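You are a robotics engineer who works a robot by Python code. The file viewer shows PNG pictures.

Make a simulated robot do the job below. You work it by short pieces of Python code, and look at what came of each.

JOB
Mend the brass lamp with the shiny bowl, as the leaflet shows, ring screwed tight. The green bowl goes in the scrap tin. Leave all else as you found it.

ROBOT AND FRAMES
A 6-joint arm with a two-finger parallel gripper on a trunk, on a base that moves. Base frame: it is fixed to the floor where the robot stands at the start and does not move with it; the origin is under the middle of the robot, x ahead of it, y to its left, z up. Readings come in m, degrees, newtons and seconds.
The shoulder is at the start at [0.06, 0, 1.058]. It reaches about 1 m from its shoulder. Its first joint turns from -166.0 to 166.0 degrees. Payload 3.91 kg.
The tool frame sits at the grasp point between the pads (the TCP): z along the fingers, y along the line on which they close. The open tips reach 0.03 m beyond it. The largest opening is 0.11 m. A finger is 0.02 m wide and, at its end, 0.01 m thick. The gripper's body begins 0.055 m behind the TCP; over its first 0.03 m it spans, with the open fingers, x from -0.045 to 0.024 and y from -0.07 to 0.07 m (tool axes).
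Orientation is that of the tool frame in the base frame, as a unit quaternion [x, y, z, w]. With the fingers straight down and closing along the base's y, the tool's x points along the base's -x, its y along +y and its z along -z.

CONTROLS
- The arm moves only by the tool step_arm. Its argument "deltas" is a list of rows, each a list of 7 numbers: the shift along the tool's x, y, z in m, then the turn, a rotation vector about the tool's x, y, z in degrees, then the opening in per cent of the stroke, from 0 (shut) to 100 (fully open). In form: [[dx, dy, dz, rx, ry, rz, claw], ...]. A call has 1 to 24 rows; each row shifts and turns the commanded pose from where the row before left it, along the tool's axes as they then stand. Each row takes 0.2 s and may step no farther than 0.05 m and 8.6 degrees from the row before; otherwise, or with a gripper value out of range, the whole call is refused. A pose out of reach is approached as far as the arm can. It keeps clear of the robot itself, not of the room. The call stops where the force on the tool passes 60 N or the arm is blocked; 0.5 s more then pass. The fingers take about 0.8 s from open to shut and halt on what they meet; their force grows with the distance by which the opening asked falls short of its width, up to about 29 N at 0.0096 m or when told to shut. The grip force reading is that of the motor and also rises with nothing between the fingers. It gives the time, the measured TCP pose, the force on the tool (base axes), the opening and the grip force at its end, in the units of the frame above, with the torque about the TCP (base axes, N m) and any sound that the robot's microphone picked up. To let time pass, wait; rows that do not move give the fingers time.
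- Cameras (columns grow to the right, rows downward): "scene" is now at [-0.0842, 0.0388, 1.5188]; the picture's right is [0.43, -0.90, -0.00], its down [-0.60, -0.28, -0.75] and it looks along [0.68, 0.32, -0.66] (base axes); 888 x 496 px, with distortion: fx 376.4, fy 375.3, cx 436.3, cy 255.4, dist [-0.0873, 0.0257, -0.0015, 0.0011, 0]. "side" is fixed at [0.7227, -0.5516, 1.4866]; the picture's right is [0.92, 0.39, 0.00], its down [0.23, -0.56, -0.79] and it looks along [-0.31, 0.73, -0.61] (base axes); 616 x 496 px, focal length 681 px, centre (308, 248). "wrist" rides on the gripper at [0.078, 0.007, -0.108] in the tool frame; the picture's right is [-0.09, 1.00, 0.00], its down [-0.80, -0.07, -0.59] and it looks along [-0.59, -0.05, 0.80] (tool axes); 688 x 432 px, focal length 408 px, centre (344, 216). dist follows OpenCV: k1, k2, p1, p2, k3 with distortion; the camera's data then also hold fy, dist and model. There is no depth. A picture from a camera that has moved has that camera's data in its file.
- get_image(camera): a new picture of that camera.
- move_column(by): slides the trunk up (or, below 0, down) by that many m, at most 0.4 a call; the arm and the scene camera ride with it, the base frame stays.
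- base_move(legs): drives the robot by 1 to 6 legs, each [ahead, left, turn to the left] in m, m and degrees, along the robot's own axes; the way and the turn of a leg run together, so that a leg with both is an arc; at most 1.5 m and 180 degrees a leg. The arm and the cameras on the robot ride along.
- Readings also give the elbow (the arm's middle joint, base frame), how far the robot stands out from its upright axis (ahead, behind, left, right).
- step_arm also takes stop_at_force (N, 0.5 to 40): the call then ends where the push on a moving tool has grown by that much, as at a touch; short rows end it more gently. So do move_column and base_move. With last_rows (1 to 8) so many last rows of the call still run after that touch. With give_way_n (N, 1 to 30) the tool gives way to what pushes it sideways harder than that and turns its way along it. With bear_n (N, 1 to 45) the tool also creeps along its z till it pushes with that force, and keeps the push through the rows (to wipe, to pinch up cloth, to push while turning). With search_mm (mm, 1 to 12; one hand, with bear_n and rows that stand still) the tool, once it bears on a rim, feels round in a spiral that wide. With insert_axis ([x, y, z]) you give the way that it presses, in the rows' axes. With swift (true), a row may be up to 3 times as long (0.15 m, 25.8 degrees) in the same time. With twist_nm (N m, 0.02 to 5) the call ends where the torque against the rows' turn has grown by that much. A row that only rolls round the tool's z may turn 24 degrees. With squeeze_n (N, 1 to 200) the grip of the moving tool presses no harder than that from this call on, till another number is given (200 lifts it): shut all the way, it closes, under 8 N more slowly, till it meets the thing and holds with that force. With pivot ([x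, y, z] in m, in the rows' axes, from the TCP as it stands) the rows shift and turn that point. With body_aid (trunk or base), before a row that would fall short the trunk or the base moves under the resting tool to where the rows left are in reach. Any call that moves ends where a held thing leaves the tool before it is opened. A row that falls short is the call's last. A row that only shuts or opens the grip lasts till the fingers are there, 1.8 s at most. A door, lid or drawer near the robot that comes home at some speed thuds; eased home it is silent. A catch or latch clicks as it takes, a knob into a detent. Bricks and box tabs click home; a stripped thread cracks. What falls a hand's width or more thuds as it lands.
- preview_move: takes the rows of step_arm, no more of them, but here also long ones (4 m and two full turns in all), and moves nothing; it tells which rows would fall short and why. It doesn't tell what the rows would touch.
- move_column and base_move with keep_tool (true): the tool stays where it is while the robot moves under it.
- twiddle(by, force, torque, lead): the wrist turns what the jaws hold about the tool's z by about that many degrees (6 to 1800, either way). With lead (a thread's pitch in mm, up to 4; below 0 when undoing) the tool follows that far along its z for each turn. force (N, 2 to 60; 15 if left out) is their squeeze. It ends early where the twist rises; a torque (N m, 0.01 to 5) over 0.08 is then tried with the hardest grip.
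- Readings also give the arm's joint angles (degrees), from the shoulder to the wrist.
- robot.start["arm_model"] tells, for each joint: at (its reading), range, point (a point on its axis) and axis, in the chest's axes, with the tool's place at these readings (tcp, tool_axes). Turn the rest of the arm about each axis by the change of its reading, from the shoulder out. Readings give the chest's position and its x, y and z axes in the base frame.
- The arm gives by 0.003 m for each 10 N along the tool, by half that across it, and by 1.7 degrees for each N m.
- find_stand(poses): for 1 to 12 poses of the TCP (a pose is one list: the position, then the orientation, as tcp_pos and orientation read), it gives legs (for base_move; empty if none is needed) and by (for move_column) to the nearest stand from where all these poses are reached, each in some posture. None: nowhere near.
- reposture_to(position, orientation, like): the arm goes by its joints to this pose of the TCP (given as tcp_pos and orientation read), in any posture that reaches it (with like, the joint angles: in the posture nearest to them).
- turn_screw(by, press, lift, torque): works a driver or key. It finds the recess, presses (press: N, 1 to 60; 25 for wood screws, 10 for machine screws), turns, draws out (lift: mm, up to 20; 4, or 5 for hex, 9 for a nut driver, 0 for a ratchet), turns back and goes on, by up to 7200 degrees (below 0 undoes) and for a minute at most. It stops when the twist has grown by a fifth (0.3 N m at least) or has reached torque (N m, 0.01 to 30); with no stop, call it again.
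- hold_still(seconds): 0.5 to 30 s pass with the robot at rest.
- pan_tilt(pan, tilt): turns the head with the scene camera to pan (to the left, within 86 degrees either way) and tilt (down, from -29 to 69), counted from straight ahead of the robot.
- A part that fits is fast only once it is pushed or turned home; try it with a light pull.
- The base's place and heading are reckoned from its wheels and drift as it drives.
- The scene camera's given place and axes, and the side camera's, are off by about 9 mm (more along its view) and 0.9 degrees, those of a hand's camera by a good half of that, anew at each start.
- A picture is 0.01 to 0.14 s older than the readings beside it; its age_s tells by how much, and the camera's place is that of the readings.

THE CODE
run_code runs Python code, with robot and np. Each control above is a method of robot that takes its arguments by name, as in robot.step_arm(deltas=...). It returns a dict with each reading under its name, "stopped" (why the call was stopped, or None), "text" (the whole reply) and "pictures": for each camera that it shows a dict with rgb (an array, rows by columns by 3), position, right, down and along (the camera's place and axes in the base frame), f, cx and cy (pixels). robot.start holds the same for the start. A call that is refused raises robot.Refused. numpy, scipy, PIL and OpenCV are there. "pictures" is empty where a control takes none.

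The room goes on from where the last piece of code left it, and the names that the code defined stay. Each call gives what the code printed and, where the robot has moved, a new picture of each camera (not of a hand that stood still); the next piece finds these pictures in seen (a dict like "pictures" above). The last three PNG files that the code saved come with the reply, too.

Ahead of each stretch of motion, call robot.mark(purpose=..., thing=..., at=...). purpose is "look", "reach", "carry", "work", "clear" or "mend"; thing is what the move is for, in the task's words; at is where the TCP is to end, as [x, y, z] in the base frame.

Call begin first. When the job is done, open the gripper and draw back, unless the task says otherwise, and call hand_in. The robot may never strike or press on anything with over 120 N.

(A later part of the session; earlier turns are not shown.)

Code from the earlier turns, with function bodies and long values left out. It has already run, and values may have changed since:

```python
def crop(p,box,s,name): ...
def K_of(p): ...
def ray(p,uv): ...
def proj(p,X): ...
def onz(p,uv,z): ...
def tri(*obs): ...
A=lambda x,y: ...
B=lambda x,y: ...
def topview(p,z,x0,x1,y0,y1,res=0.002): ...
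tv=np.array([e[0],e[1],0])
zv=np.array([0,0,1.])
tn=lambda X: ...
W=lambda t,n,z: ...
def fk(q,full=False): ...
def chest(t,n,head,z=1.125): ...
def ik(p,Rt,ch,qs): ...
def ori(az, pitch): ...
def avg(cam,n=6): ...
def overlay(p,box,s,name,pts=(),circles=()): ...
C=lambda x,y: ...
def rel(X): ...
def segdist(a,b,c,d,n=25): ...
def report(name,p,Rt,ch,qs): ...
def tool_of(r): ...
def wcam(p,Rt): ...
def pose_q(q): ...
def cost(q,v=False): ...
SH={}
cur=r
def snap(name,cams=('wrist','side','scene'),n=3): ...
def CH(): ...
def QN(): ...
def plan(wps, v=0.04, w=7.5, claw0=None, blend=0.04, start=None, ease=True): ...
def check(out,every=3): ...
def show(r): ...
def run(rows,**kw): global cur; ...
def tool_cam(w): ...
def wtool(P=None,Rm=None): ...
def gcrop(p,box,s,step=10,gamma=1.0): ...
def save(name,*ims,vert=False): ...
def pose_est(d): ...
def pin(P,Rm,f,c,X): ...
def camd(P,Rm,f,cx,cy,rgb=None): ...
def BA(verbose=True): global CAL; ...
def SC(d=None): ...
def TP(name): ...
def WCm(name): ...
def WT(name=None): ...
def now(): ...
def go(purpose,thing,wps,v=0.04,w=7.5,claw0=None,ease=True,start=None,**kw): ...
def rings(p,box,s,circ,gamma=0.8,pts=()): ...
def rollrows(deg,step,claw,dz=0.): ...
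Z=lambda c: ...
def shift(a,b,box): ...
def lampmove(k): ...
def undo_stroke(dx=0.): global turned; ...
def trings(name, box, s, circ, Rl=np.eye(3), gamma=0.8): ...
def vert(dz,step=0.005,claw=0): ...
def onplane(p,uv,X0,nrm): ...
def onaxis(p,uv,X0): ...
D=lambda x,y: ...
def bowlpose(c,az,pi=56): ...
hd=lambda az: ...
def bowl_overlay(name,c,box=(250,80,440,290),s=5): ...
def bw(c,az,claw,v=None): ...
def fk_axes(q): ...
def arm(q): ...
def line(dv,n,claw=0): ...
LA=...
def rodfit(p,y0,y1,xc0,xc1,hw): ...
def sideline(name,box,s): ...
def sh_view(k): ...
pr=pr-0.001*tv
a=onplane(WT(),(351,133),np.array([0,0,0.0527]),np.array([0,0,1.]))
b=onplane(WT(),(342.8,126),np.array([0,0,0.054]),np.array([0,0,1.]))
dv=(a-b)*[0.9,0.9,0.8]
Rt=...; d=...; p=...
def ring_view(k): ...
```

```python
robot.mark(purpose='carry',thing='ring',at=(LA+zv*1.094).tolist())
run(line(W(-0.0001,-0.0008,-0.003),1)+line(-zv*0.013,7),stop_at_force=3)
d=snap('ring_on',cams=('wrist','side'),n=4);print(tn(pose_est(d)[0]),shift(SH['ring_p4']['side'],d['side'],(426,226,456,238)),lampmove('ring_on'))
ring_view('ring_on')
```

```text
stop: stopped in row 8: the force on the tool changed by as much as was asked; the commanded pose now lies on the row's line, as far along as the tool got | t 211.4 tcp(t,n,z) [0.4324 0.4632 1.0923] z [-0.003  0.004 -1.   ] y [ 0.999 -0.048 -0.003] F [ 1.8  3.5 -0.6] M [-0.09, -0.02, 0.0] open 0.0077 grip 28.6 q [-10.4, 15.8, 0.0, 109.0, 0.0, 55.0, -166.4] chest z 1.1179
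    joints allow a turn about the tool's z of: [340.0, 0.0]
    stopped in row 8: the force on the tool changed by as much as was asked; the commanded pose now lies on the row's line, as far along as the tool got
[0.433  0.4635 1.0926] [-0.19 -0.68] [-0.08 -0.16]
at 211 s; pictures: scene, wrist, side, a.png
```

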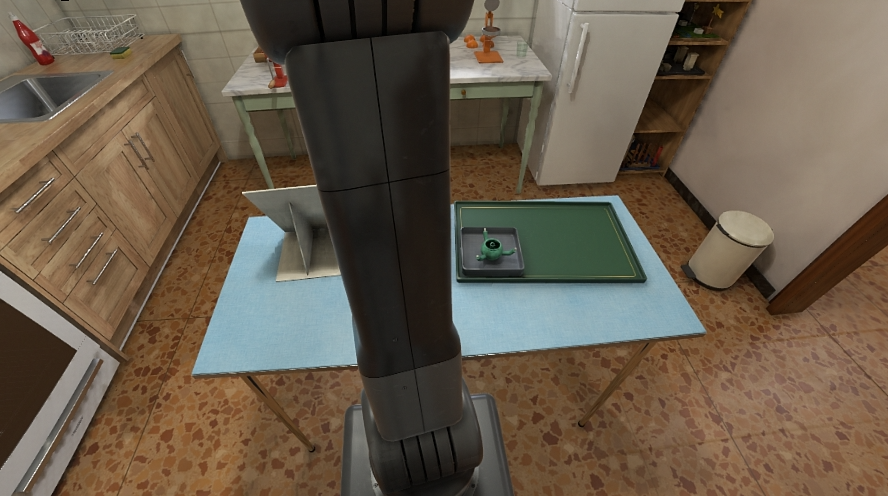

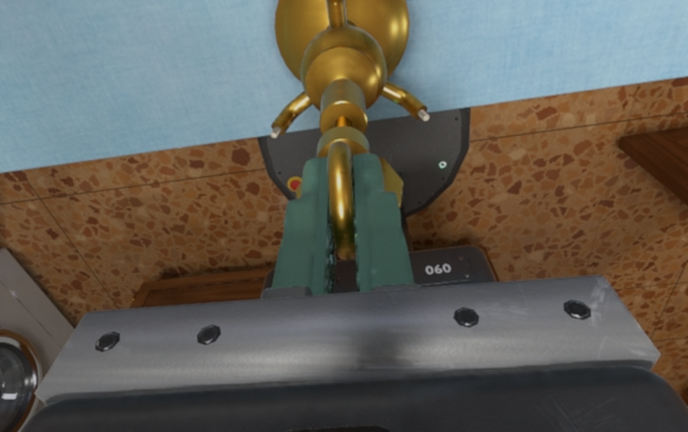

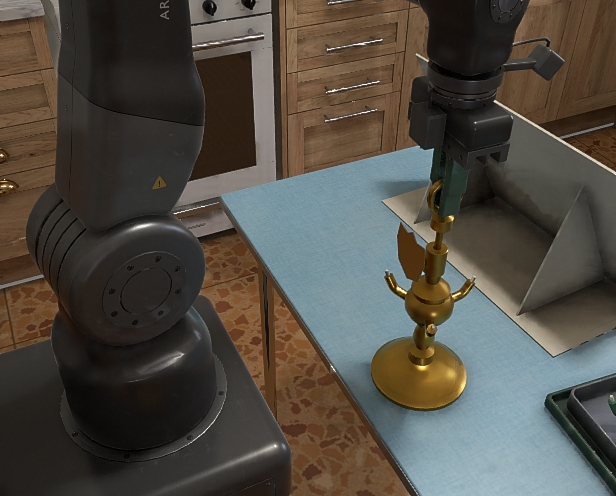

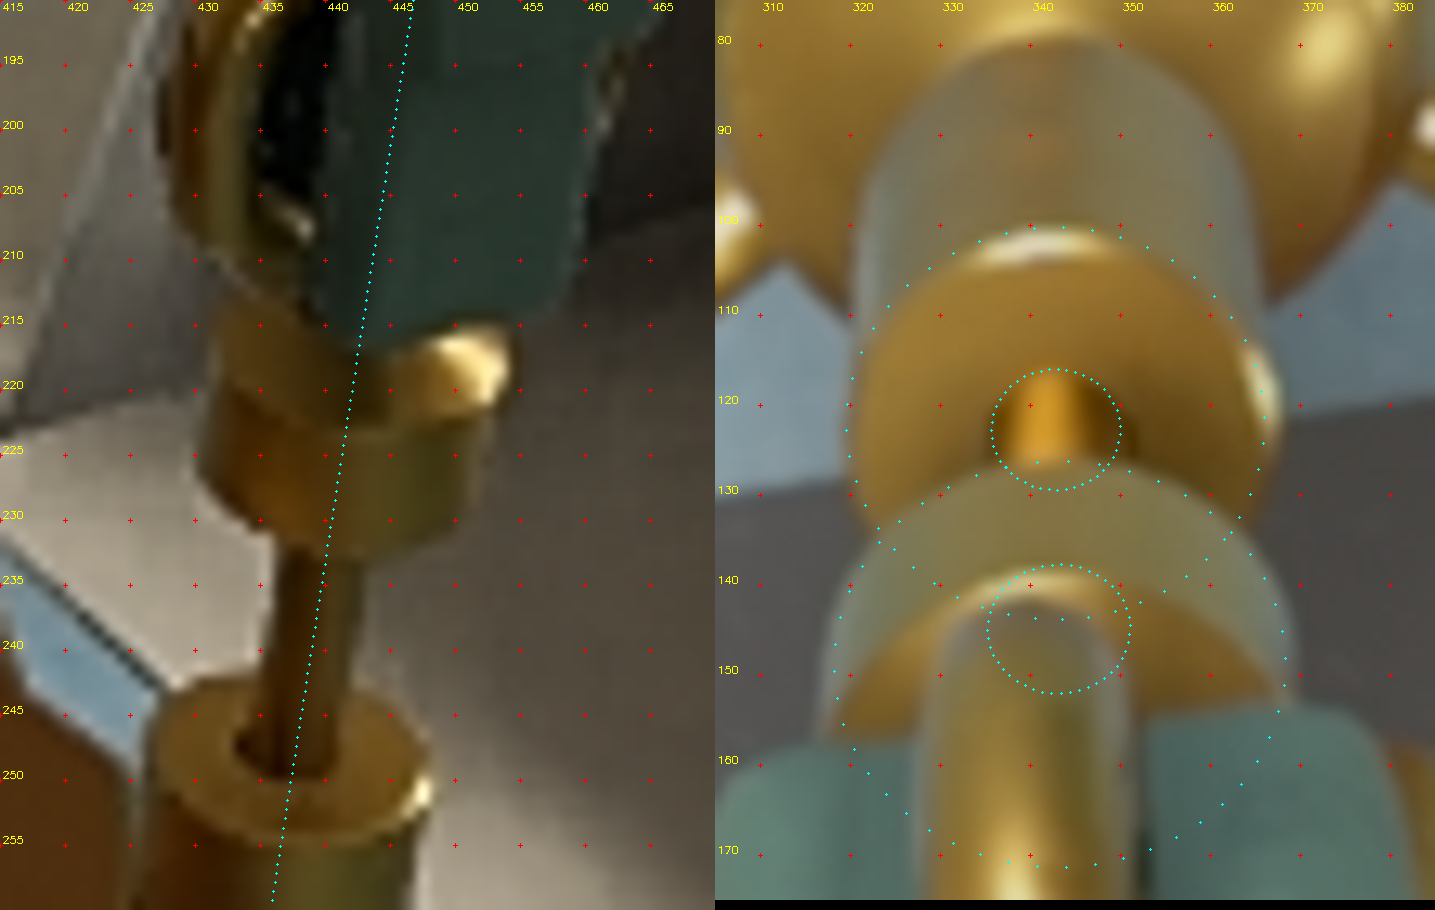

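```python
robot.mark(purpose='work',thing='ring',at=(LA+zv*1.089).tolist())
j6=lambda:cur['joint angles'][6]
j0=j6()
run(line(W(0.0003,0.0006,-0.001),1)+rollrows(60,12,0,dz=0.0002)+rollrows(270,18,0,dz=0.0007),twist_nm=0.15)
screwed=j6()-j0
d=snap('ring_s1',cams=('wrist','side'),n=4)
def nut_h(k): return -shift(SH['ring1']['side'],SH[k]['side'],(426,228,456,240))[1]/0.75
print(screwed,tn(pose_est(d)[0]),[round(nut_h(k),2) for k in('ring_g0','ring_p4','ring_on','ring_s1')],lampmove('ring_s1'))
ring_view('ring_s1')
```

```text
stop: None | t 216.1 tcp(t,n,z) [0.4339 0.4633 1.0918] z [-0.002  0.    -1.   ] y [ 0.891  0.455 -0.002] F [-0.7  2.3 -0.9] M [0.07, 0.0, -0.01] open 0.0077 grip 28.5 q [-10.4, 15.9, 0.0, 109.0, 0.0, 54.9, 163.7] chest z 1.1178
    joints allow a turn about the tool's z of: [10.0, -330.0]
330.1 [0.4335 0.4641 1.0926] [np.float64(0.11), np.float64(2.81), np.float64(3.8), np.float64(2.96)] [-0.06 -0.1 ]
at 216 s; pictures: scene, wrist, side, a.png
```

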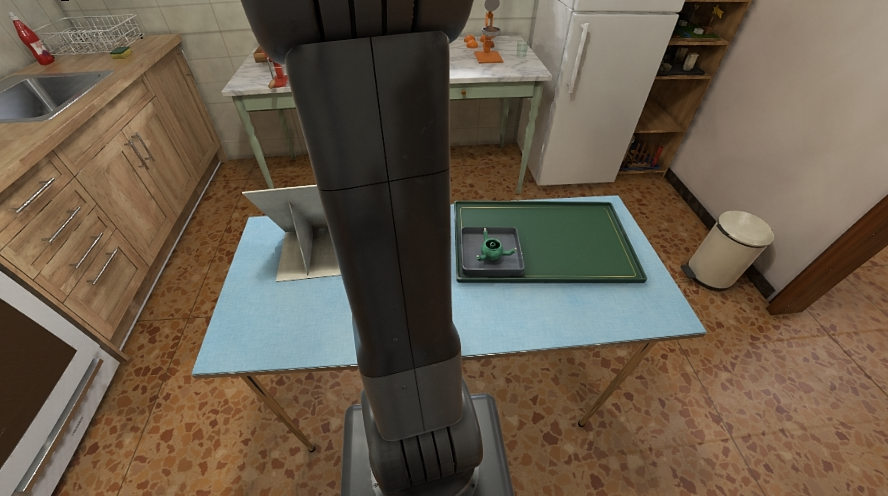

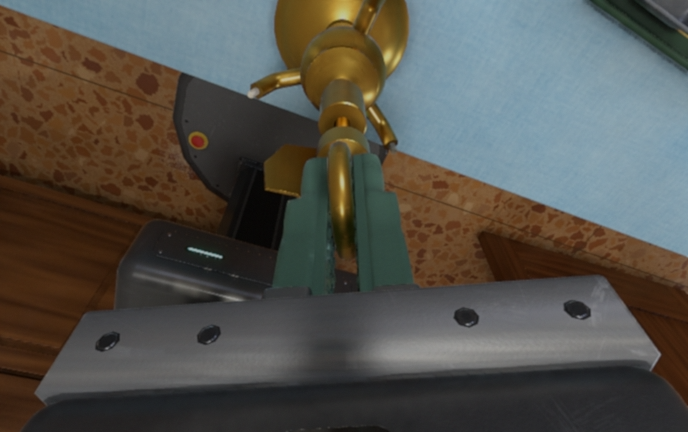

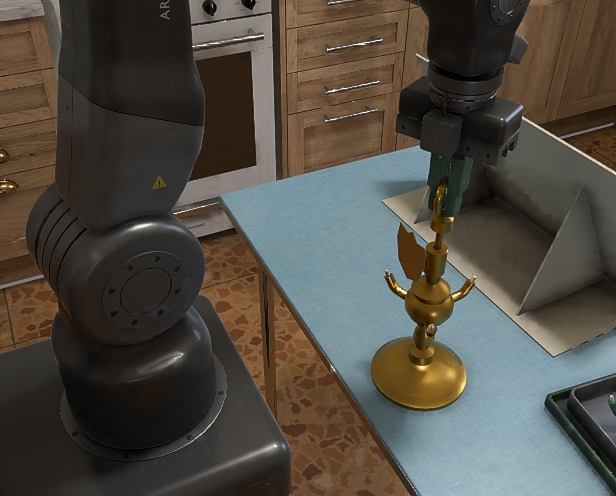

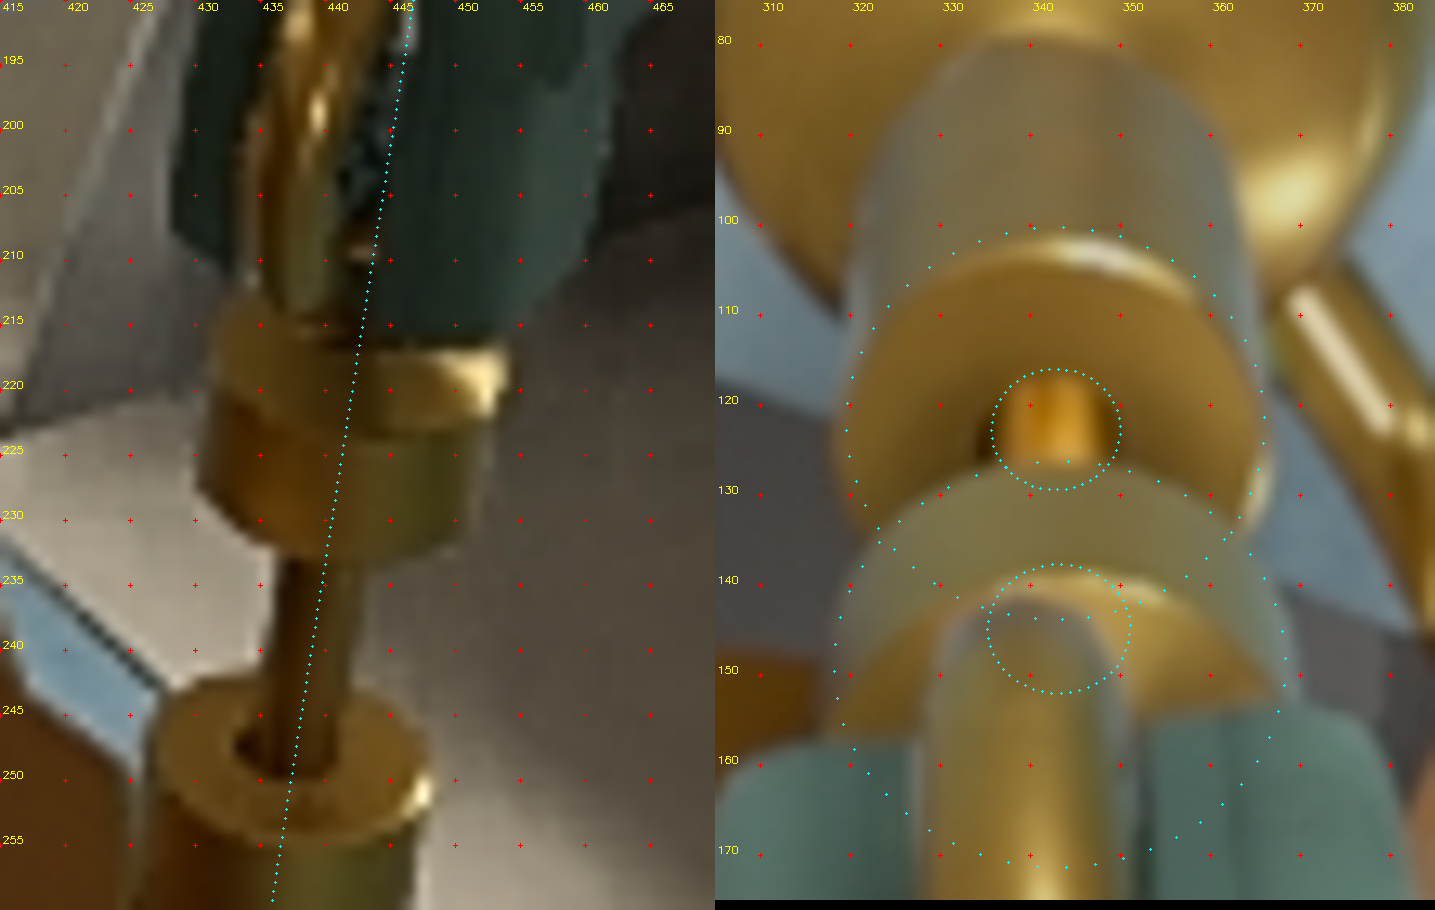

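```python
def screw_stroke(step=20,tw=0.15,deg=180):
    global screwed
    run([Z(52)]+rollrows(-180,22.5,52)+[Z(0)])
    j0=j6()
    run(rollrows(deg,step,0,dz=0.0005*deg/180),twist_nm=tw)
    screwed+=j6()-j0
    snap('ring_s',cams=('wrist','side'),n=4);h=nut_h('ring_s')
    print('screwed',screwed,'height',round(h,2),lampmove('ring_s'));return h
for i in range(4):
    h=screw_stroke()
    if cur['stopped'] or h<1.0: break
ring_view('ring_s')
```

```text
stop: None | t 220.2 tcp(t,n,z) [0.434  0.4642 1.0917] z [-0.004  0.003 -1.   ] y [-0.889 -0.459  0.002] F [-2.5 -0.5  0.3] M [-0.01, -0.03, -0.01] open 0.0077 grip 29.5 q [-10.2, 15.9, 0.0, 109.1, 0.1, 54.8, -16.7] chest z 1.1179
    joints allow a turn about the tool's z of: [190.0, -150.0]
stop: None | t 222.4 tcp(t,n,z) [0.4332 0.464  1.0908] z [-0.002 -0.002 -1.   ] y [ 0.889  0.459 -0.003] F [-3.1  1.1  2.9] M [-0.08, 0.04, 0.02] open 0.0077 grip 28.9 q [-10.2, 16.2, 0.0, 108.8, 0.1, 55.0, 163.2] chest z 1.1179
    joints allow a turn about the tool's z of: [10.0, -330.0]
screwed 510.0 height 2.6 [ 0.03 -0.12]
stop: None | t 227.4 tcp(t,n,z) [0.4329 0.4639 1.0908] z [ 0.001  0.004 -1.   ] y [-0.889 -0.459 -0.002] F [2.7 1.2 0.6] M [0.0, 0.0, 0.0] open 0.0077 grip 29.2 q [-10.5, 16.1, 0.0, 109.0, -0.1, 54.7, -16.4] chest z 1.1179
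    joints allow a turn about the tool's z of: [190.0, -150.0]
stop: None | t 229.7 tcp(t,n,z) [0.4342 0.4634 1.0899] z [ 0.002 -0.    -1.   ] y [0.892 0.452 0.002] F [0.9 2.2 1.6] M [-0.16, 0.15, 0.03] open 0.0077 grip 28.7 q [-10.4, 16.0, 0.0, 109.2, -0.1, 54.8, 163.9] chest z 1.1179
    joints allow a turn about the tool's z of: [10.0, -330.0]
screwed 690.3 height 2.25 [ 0.02 -0.06]
stop: None | t 233.4 tcp(t,n,z) [0.4344 0.4634 1.09  ] z [-0.004  0.009 -1.   ] y [-0.889 -0.459 -0.   ] F [-0.1 -0.6  4.7] M [-0.01, 0.06, -0.02] open 0.0074 grip 28.6 q [-10.2, 16.0, 0.0, 109.3, 0.2, 54.3, -16.8] chest z 1.118
    joints allow a turn about the tool's z of: [190.0, -150.0]
stop: None | t 235.6 tcp(t,n,z) [0.4335 0.4653 1.0898] z [ 0.002 -0.002 -1.   ] y [0.887 0.461 0.   ] F [-4.3  0.8  6.3] M [-0.4, 0.15, 0.01] open 0.0077 grip 29.0 q [-10.3, 16.4, 0.0, 108.8, -0.1, 54.9, 163.2] chest z 1.1179
    joints allow a turn about the tool's z of: [10.0, -330.0]
screwed 870.3 height 1.81 [ 0.07 -0.09]
stop: None | t 240.4 tcp(t,n,z) [0.4334 0.4634 1.0901] z [-0.005  0.007 -1.   ] y [-0.889 -0.459  0.001] F [-1.2  0.1  4.4] M [-0.02, -0.01, 0.04] open 0.0077 grip 28.6 q [-10.2, 16.0, 0.0, 109.3, 0.2, 54.3, -16.8] chest z 1.1179
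    joints allow a turn about the tool's z of: [190.0, -150.0]
stop: None | t 242.7 tcp(t,n,z) [0.4335 0.4635 1.0897] z [ 0.004 -0.003 -1.   ] y [0.891 0.455 0.002] F [-4.   2.2  7. ] M [-0.33, 0.11, 0.04] open 0.0077 grip 29.4 q [-10.3, 16.3, 0.0, 109.0, 0.0, 54.9, 163.7] chest z 1.1179
    joints allow a turn about the tool's z of: [10.0, -330.0]
screwed 1050.8 height 0.93 [-0.1  -0.03]
at 243 s; pictures: scene, wrist, side, a.png
```

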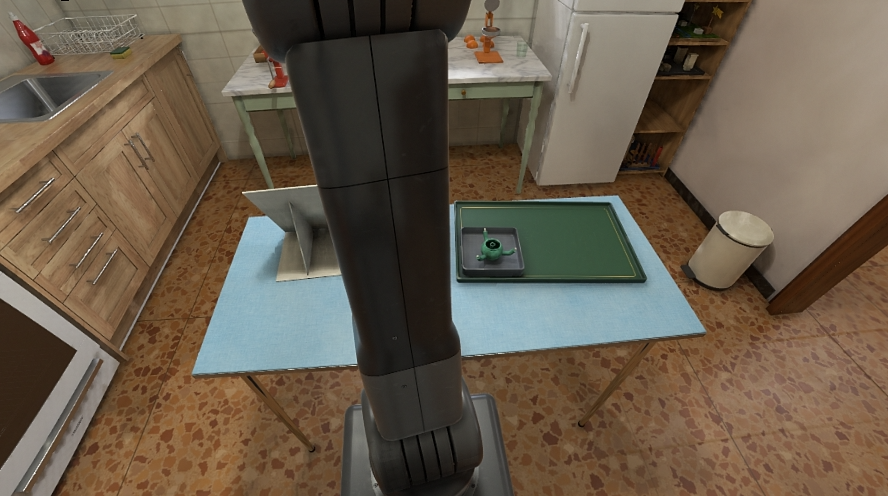

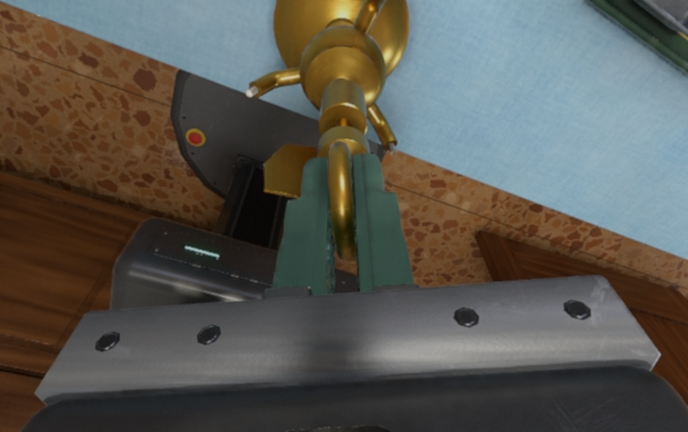

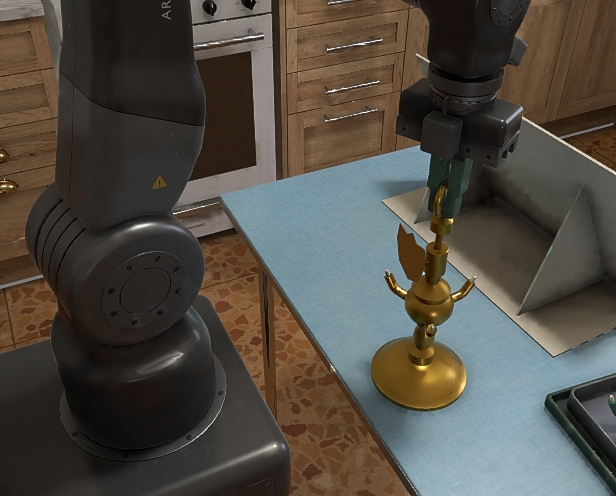

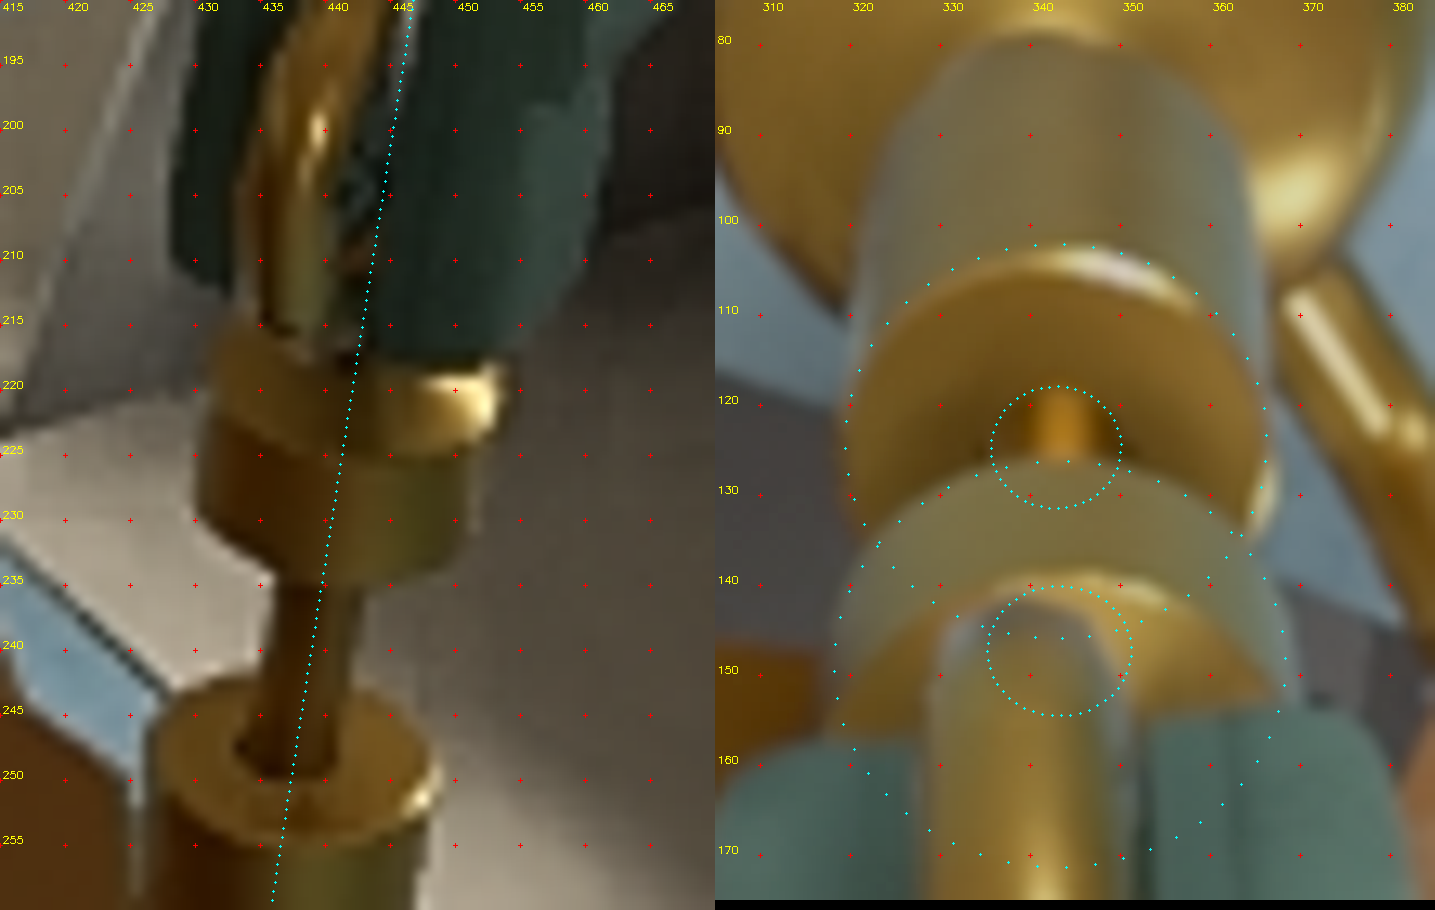

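```python
def screw_stroke(step=20,tw=0.15,deg=180,up=0.):
    global screwed
    run([Z(52)]+rollrows(-180,22.5,52,dz=-up)+[Z(0)])
    j0=j6()
    run(rollrows(deg,step,0,dz=0.0005*deg/180),twist_nm=tw)
    screwed+=j6()-j0
    snap('ring_s',cams=('wrist','side'),n=4);h=nut_h('ring_s')
    print('screwed',screwed,'height',round(h,2),lampmove('ring_s'));return h
h=screw_stroke(step=15,up=0.0012)
if not cur['stopped']: h=screw_stroke(step=7.5)
save('a.png',*[gcrop(SH[k]['side'],(375,190,485,345),7) for k in('ring_up2','ring_s')])
```

```text
stop: None | t 247.4 tcp(t,n,z) [0.4335 0.4631 1.089 ] z [-0.003  0.005 -1.   ] y [-0.89  -0.456  0.001] F [-0.3 -2.2  3.3] M [0.08, -0.09, -0.03] open 0.0077 grip 28.8 q [-10.3, 16.2, 0.0, 109.2, 0.2, 54.3, -16.6] chest z 1.1179
    joints allow a turn about the tool's z of: [190.0, -150.0]
stop: None | t 250.3 tcp(t,n,z) [0.4331 0.4637 1.0886] z [-0.001 -0.004 -1.   ] y [ 0.892  0.452 -0.002] F [-3.2  0.6  4.3] M [-0.22, 0.2, 0.05] open 0.0077 grip 28.9 q [-10.3, 16.5, 0.0, 109.0, 0.0, 54.8, 163.8] chest z 1.1179
    joints allow a turn about the tool's z of: [10.0, -330.0]
screwed 1231.2 height 0.52 [-0.02 -0.01]
stop: None | t 254.7 tcp(t,n,z) [0.4342 0.461  1.0881] z [-0.006  0.003 -1.   ] y [-0.89  -0.456  0.004] F [-2.   1.7  1.5] M [-0.01, -0.02, 0.02] open 0.0077 grip 28.9 q [-10.2, 16.1, 0.0, 109.4, 0.2, 54.2, -16.7] chest z 1.1179
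    joints allow a turn about the tool's z of: [190.0, -150.0]
stop: None | t 259.8 tcp(t,n,z) [0.4334 0.4632 1.0887] z [ 0.  0. -1.] y [0.89  0.456 0.   ] F [-2.2  2.2  1.4] M [-0.2, 0.2, 0.01] open 0.0077 grip 29.2 q [-10.3, 16.3, 0.0, 109.2, 0.0, 54.5, 163.6] chest z 1.1179
    joints allow a turn about the tool's z of: [10.0, -330.0]
screwed 1411.5 height -0.28 [ 0.01 -0.01]
at 260 s; pictures: scene, wrist, side, a.png
```

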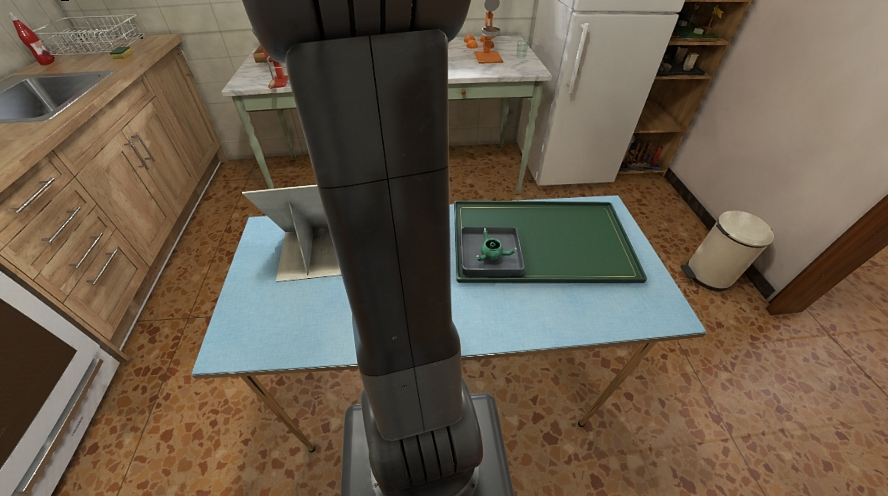

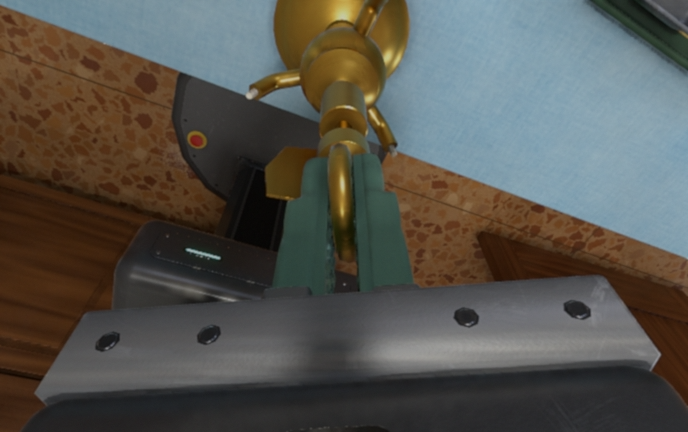

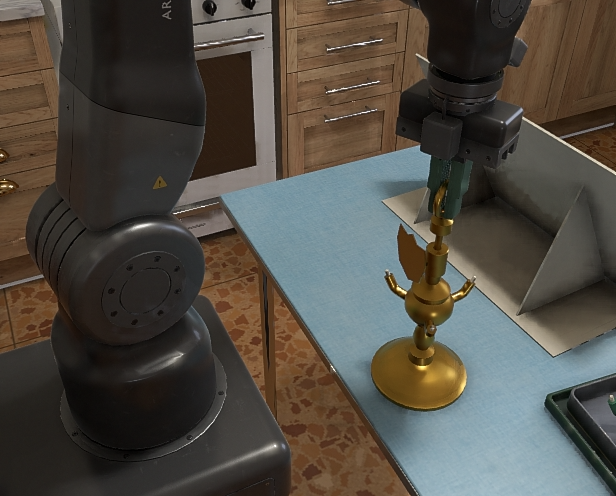

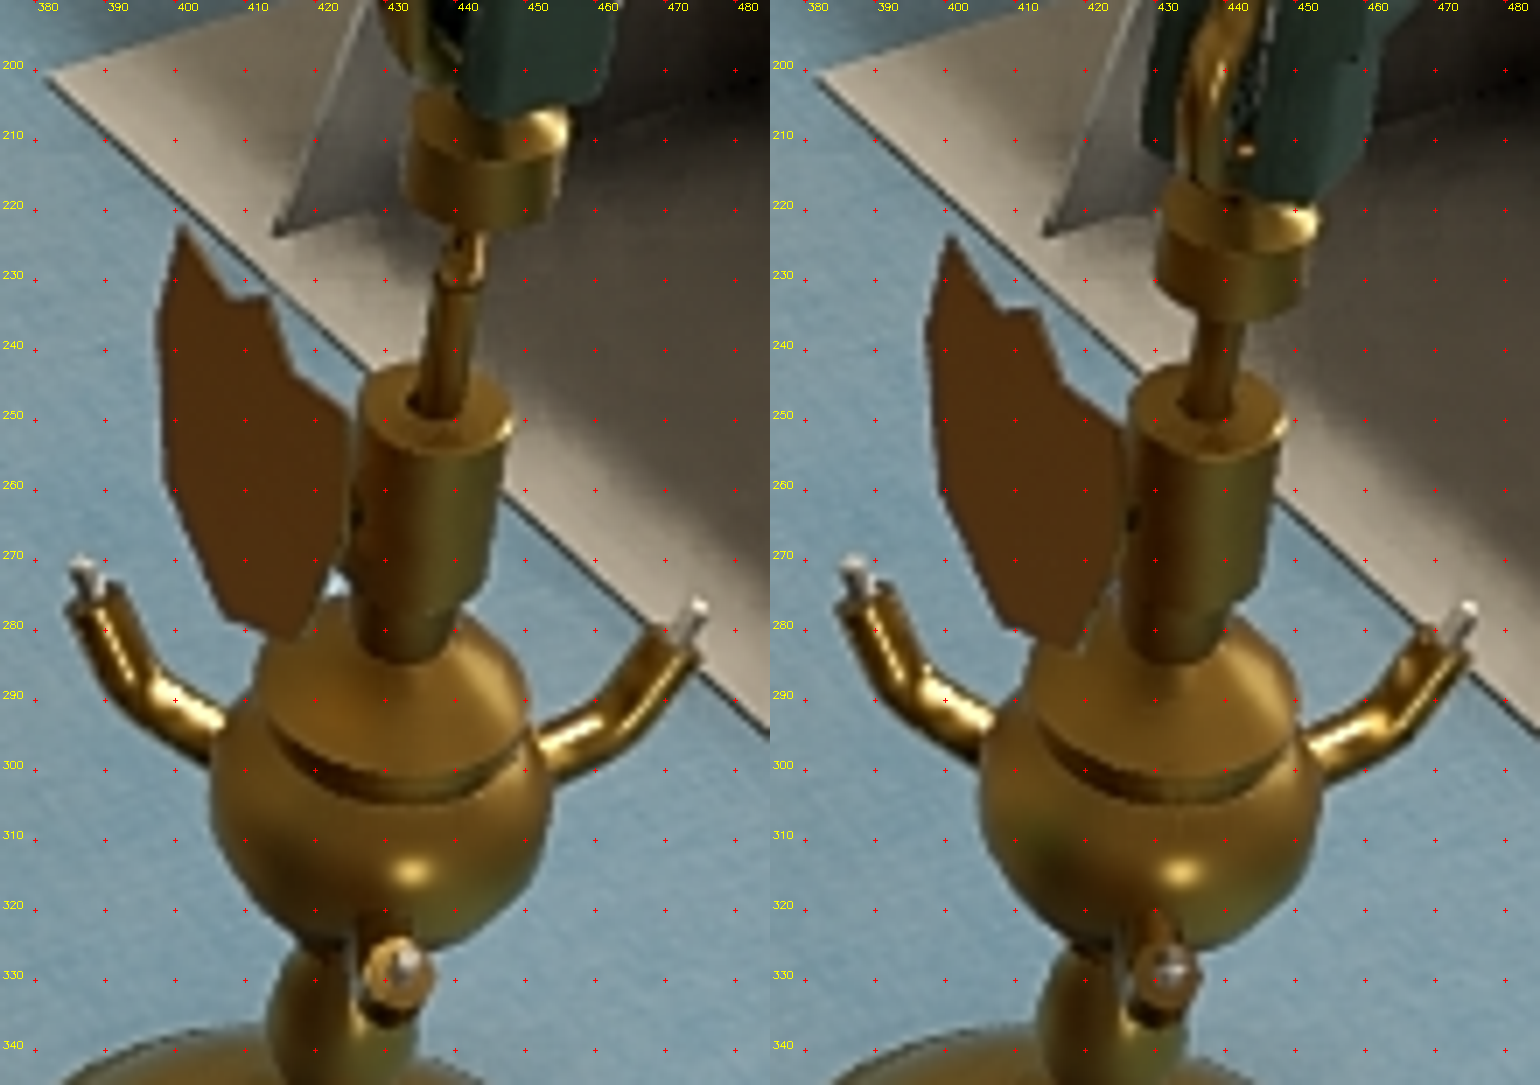

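```python
SH['ring_sA']=SH['ring_s']
h=screw_stroke(step=3.5,deg=80,tw=0.18)
if not cur['stopped'] and abs(cur['wrist_torque'][2])<0.08:
    print('no seat yet')
save('a.png',*[gcrop(SH[k]['side'],(375,190,485,345),7) for k in('ring_sA','ring_s')])
```

```text
stop: None | t 264.0 tcp(t,n,z) [0.4328 0.4625 1.0878] z [ 0.     0.002 -1.   ] y [-0.889 -0.459 -0.001] F [-0.1  0.4  1. ] M [0.01, 0.01, -0.02] open 0.0077 grip 29.4 q [-10.3, 16.3, 0.0, 109.3, 0.0, 54.4, -16.6] chest z 1.1179
    joints allow a turn about the tool's z of: [190.0, -150.0]
stop: stopped in row 8: the torque grew by the amount asked; the commanded pose is now the measured one | t 267.2 tcp(t,n,z) [0.4339 0.4645 1.0886] z [ 0.  0. -1.] y [-1.    -0.025  0.   ] F [-0.4  1.6  1.7] M [0.03, -0.01, -0.16] open 0.0077 grip 29.3 q [-10.3, 16.3, 0.0, 109.2, 0.0, 54.4, 9.3] chest z 1.1179
    joints allow a turn about the tool's z of: [160.0, -180.0]
    stopped in row 8: the torque grew by the amount asked; the commanded pose is now the measured one
screwed 1437.4 height 0.32 [ 0.66 -0.03]
at 267 s; pictures: scene, wrist, side, a.png
```

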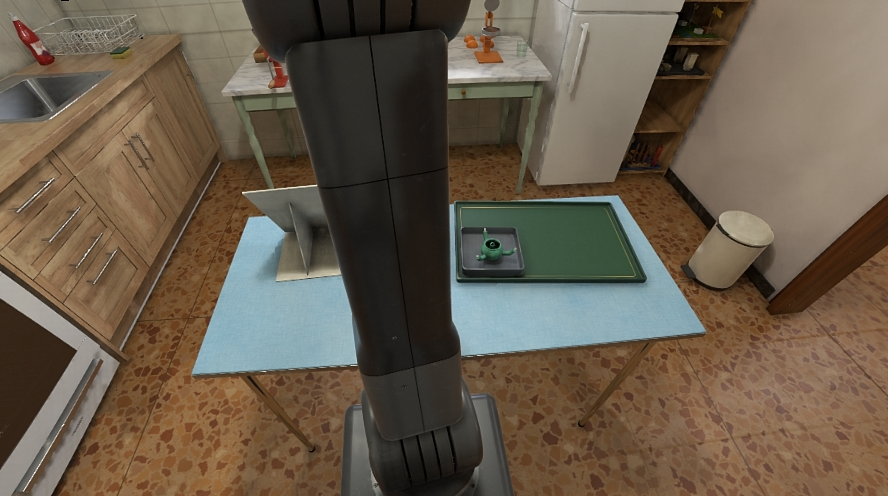

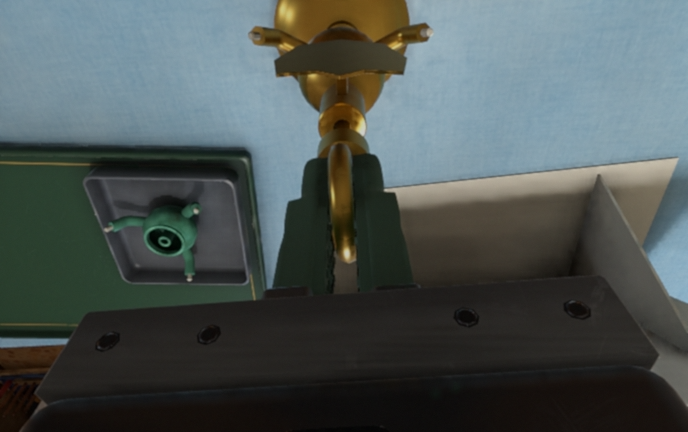

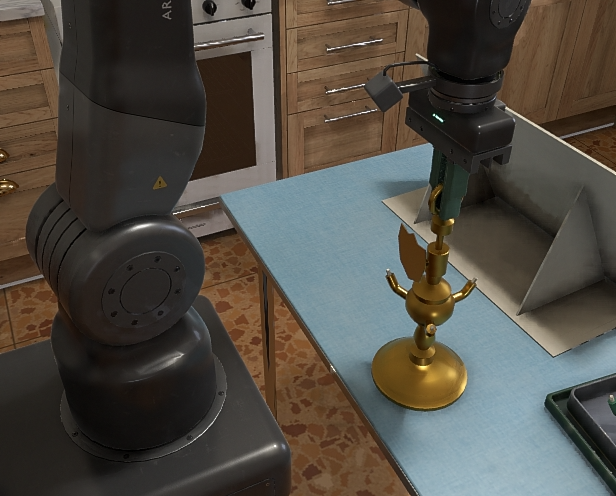

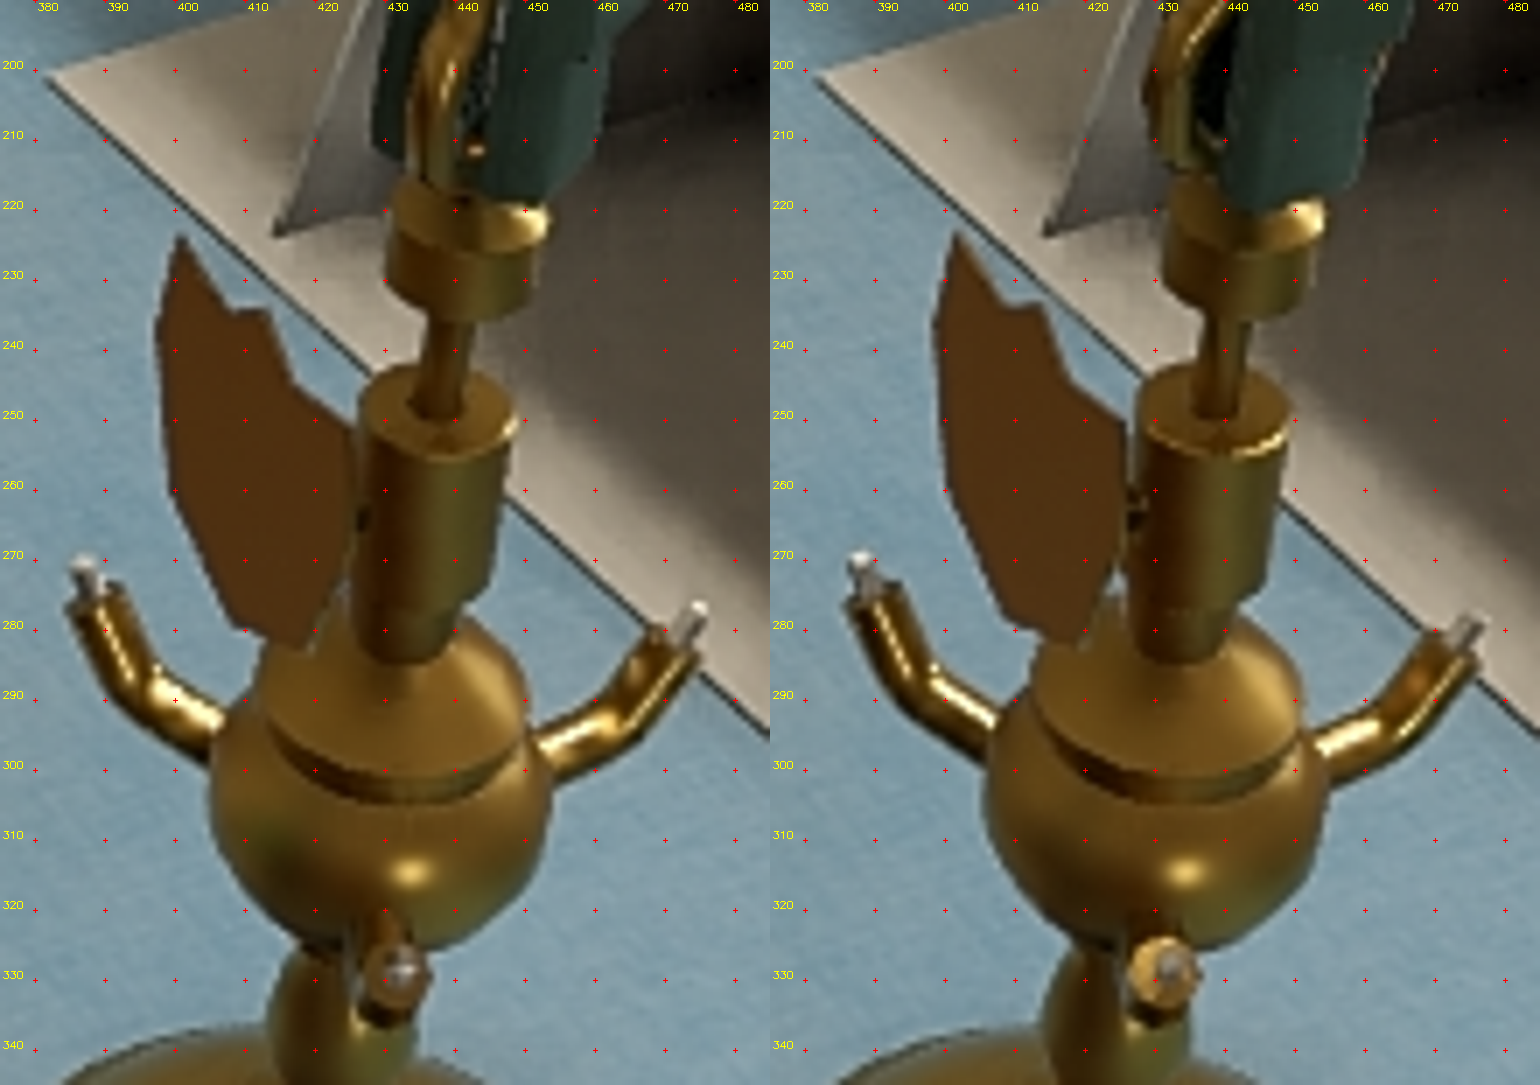

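```python
SH['ring_sB']=SH['ring_s']
run(rollrows(3,1,0)+[Z(0)]*2,twist_nm=0.6)
d=snap('ring_sC',cams=('wrist','side'),n=4);print(nut_h('ring_sC'),lampmove('ring_sC'))
save('a.png',*[gcrop(SH[k]['side'],(375,190,485,345),7) for k in('ring_sB','ring_sC')])
```

```text
stop: None | t 268.2 tcp(t,n,z) [0.4339 0.4644 1.0886] z [ 0.  0. -1.] y [-1.     0.012  0.   ] F [-2.2  2.6  1.1] M [0.04, -0.01, 0.24] open 0.0077 grip 29.0 q [-10.2, 16.3, 0.0, 109.2, 0.0, 54.4, 11.3] chest z 1.1178
    mean force: [0.03, 2.36, 0.02]
    joints allow a turn about the tool's z of: [160.0, -180.0]
0.36000000000000004 [ 0.66 -0.03]
at 268 s; pictures: scene, wrist, side, a.png
```

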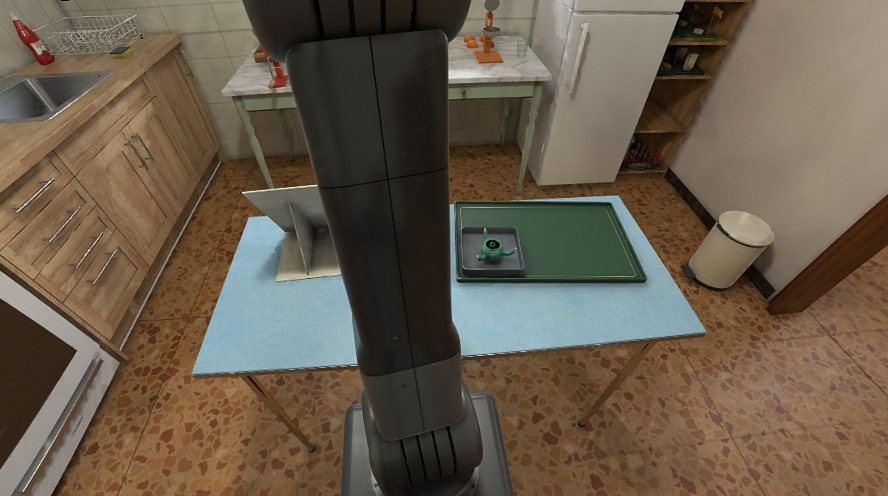

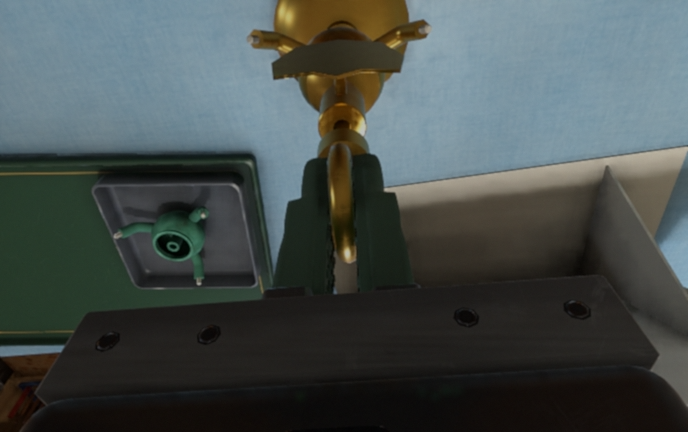

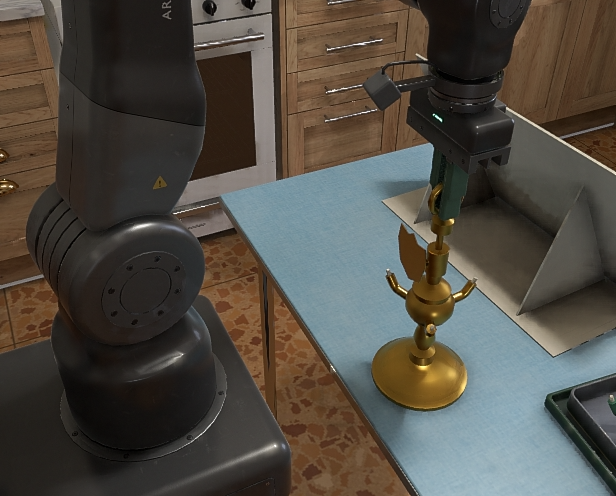

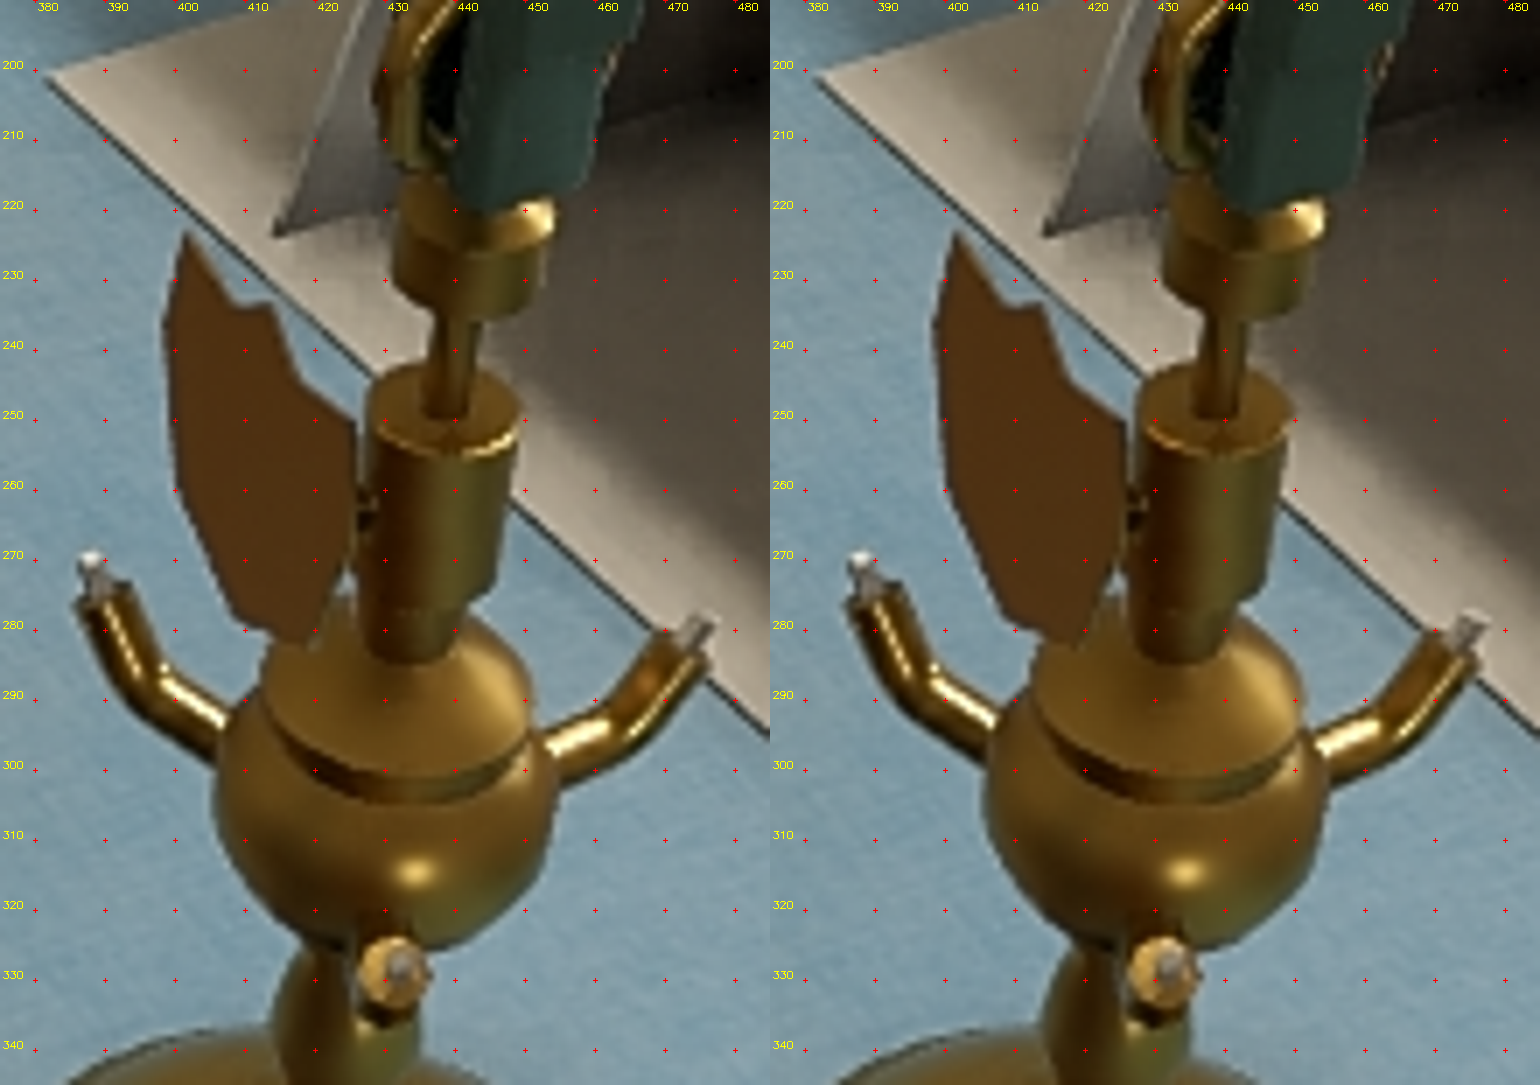

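```python
p,Rt=now();pe=W(0.56,0.38,1.20)
robot.mark(purpose='clear',thing='ring',at=pe.tolist())
run([Z(45)])
go('clear','brass lamp',[(p+zv*0.075,Rt,70,0.025),(pe,Rt,100)],claw0=45)
d=snap('final',n=4);print(nut_h('final'),lampmove('final'))
save('a.png',*[gcrop(SH[k]['side'],(360,165,495,420),5,step=1000) for k in('stand','final')])
save('b.png',*[gcrop(SH[k]['scene'],(180,150,720,390),3,step=1000) for k in('stand','final')],vert=True)
```

```text
stop: None | t 270.0 tcp(t,n,z) [0.4341 0.4642 1.0888] z [ 0.  0. -1.] y [-1.     0.021  0.   ] F [-0.  -0.6 -0.5] M [-0.01, 0.0, -0.01] open 0.0491 grip 0.1 q [-10.2, 16.4, 0.0, 109.2, 0.0, 54.5, 11.8] chest z 1.1179
    mean force: [0.08, 0.87, -0.16]
    joints allow a turn about the tool's z of: [160.0, -180.0]
stop: None | t 272.8 tcp(t,n,z) [0.5632 0.3828 1.2006] z [-0.     0.004 -1.   ] y [-1.     0.008  0.   ] F [-0.3  0.2  0.3] M [-0.01, -0.02, 0.0] open 0.108 grip 0.0 q [13.9, 0.0, 0.0, 104.9, 0.0, 74.8, -13.1] chest z 1.1164
    joints allow a turn about the tool's z of: [180.0, -160.0]
0.08 [0.7  0.01]
at 273 s; pictures: scene, wrist, side, a.png, b.png
```

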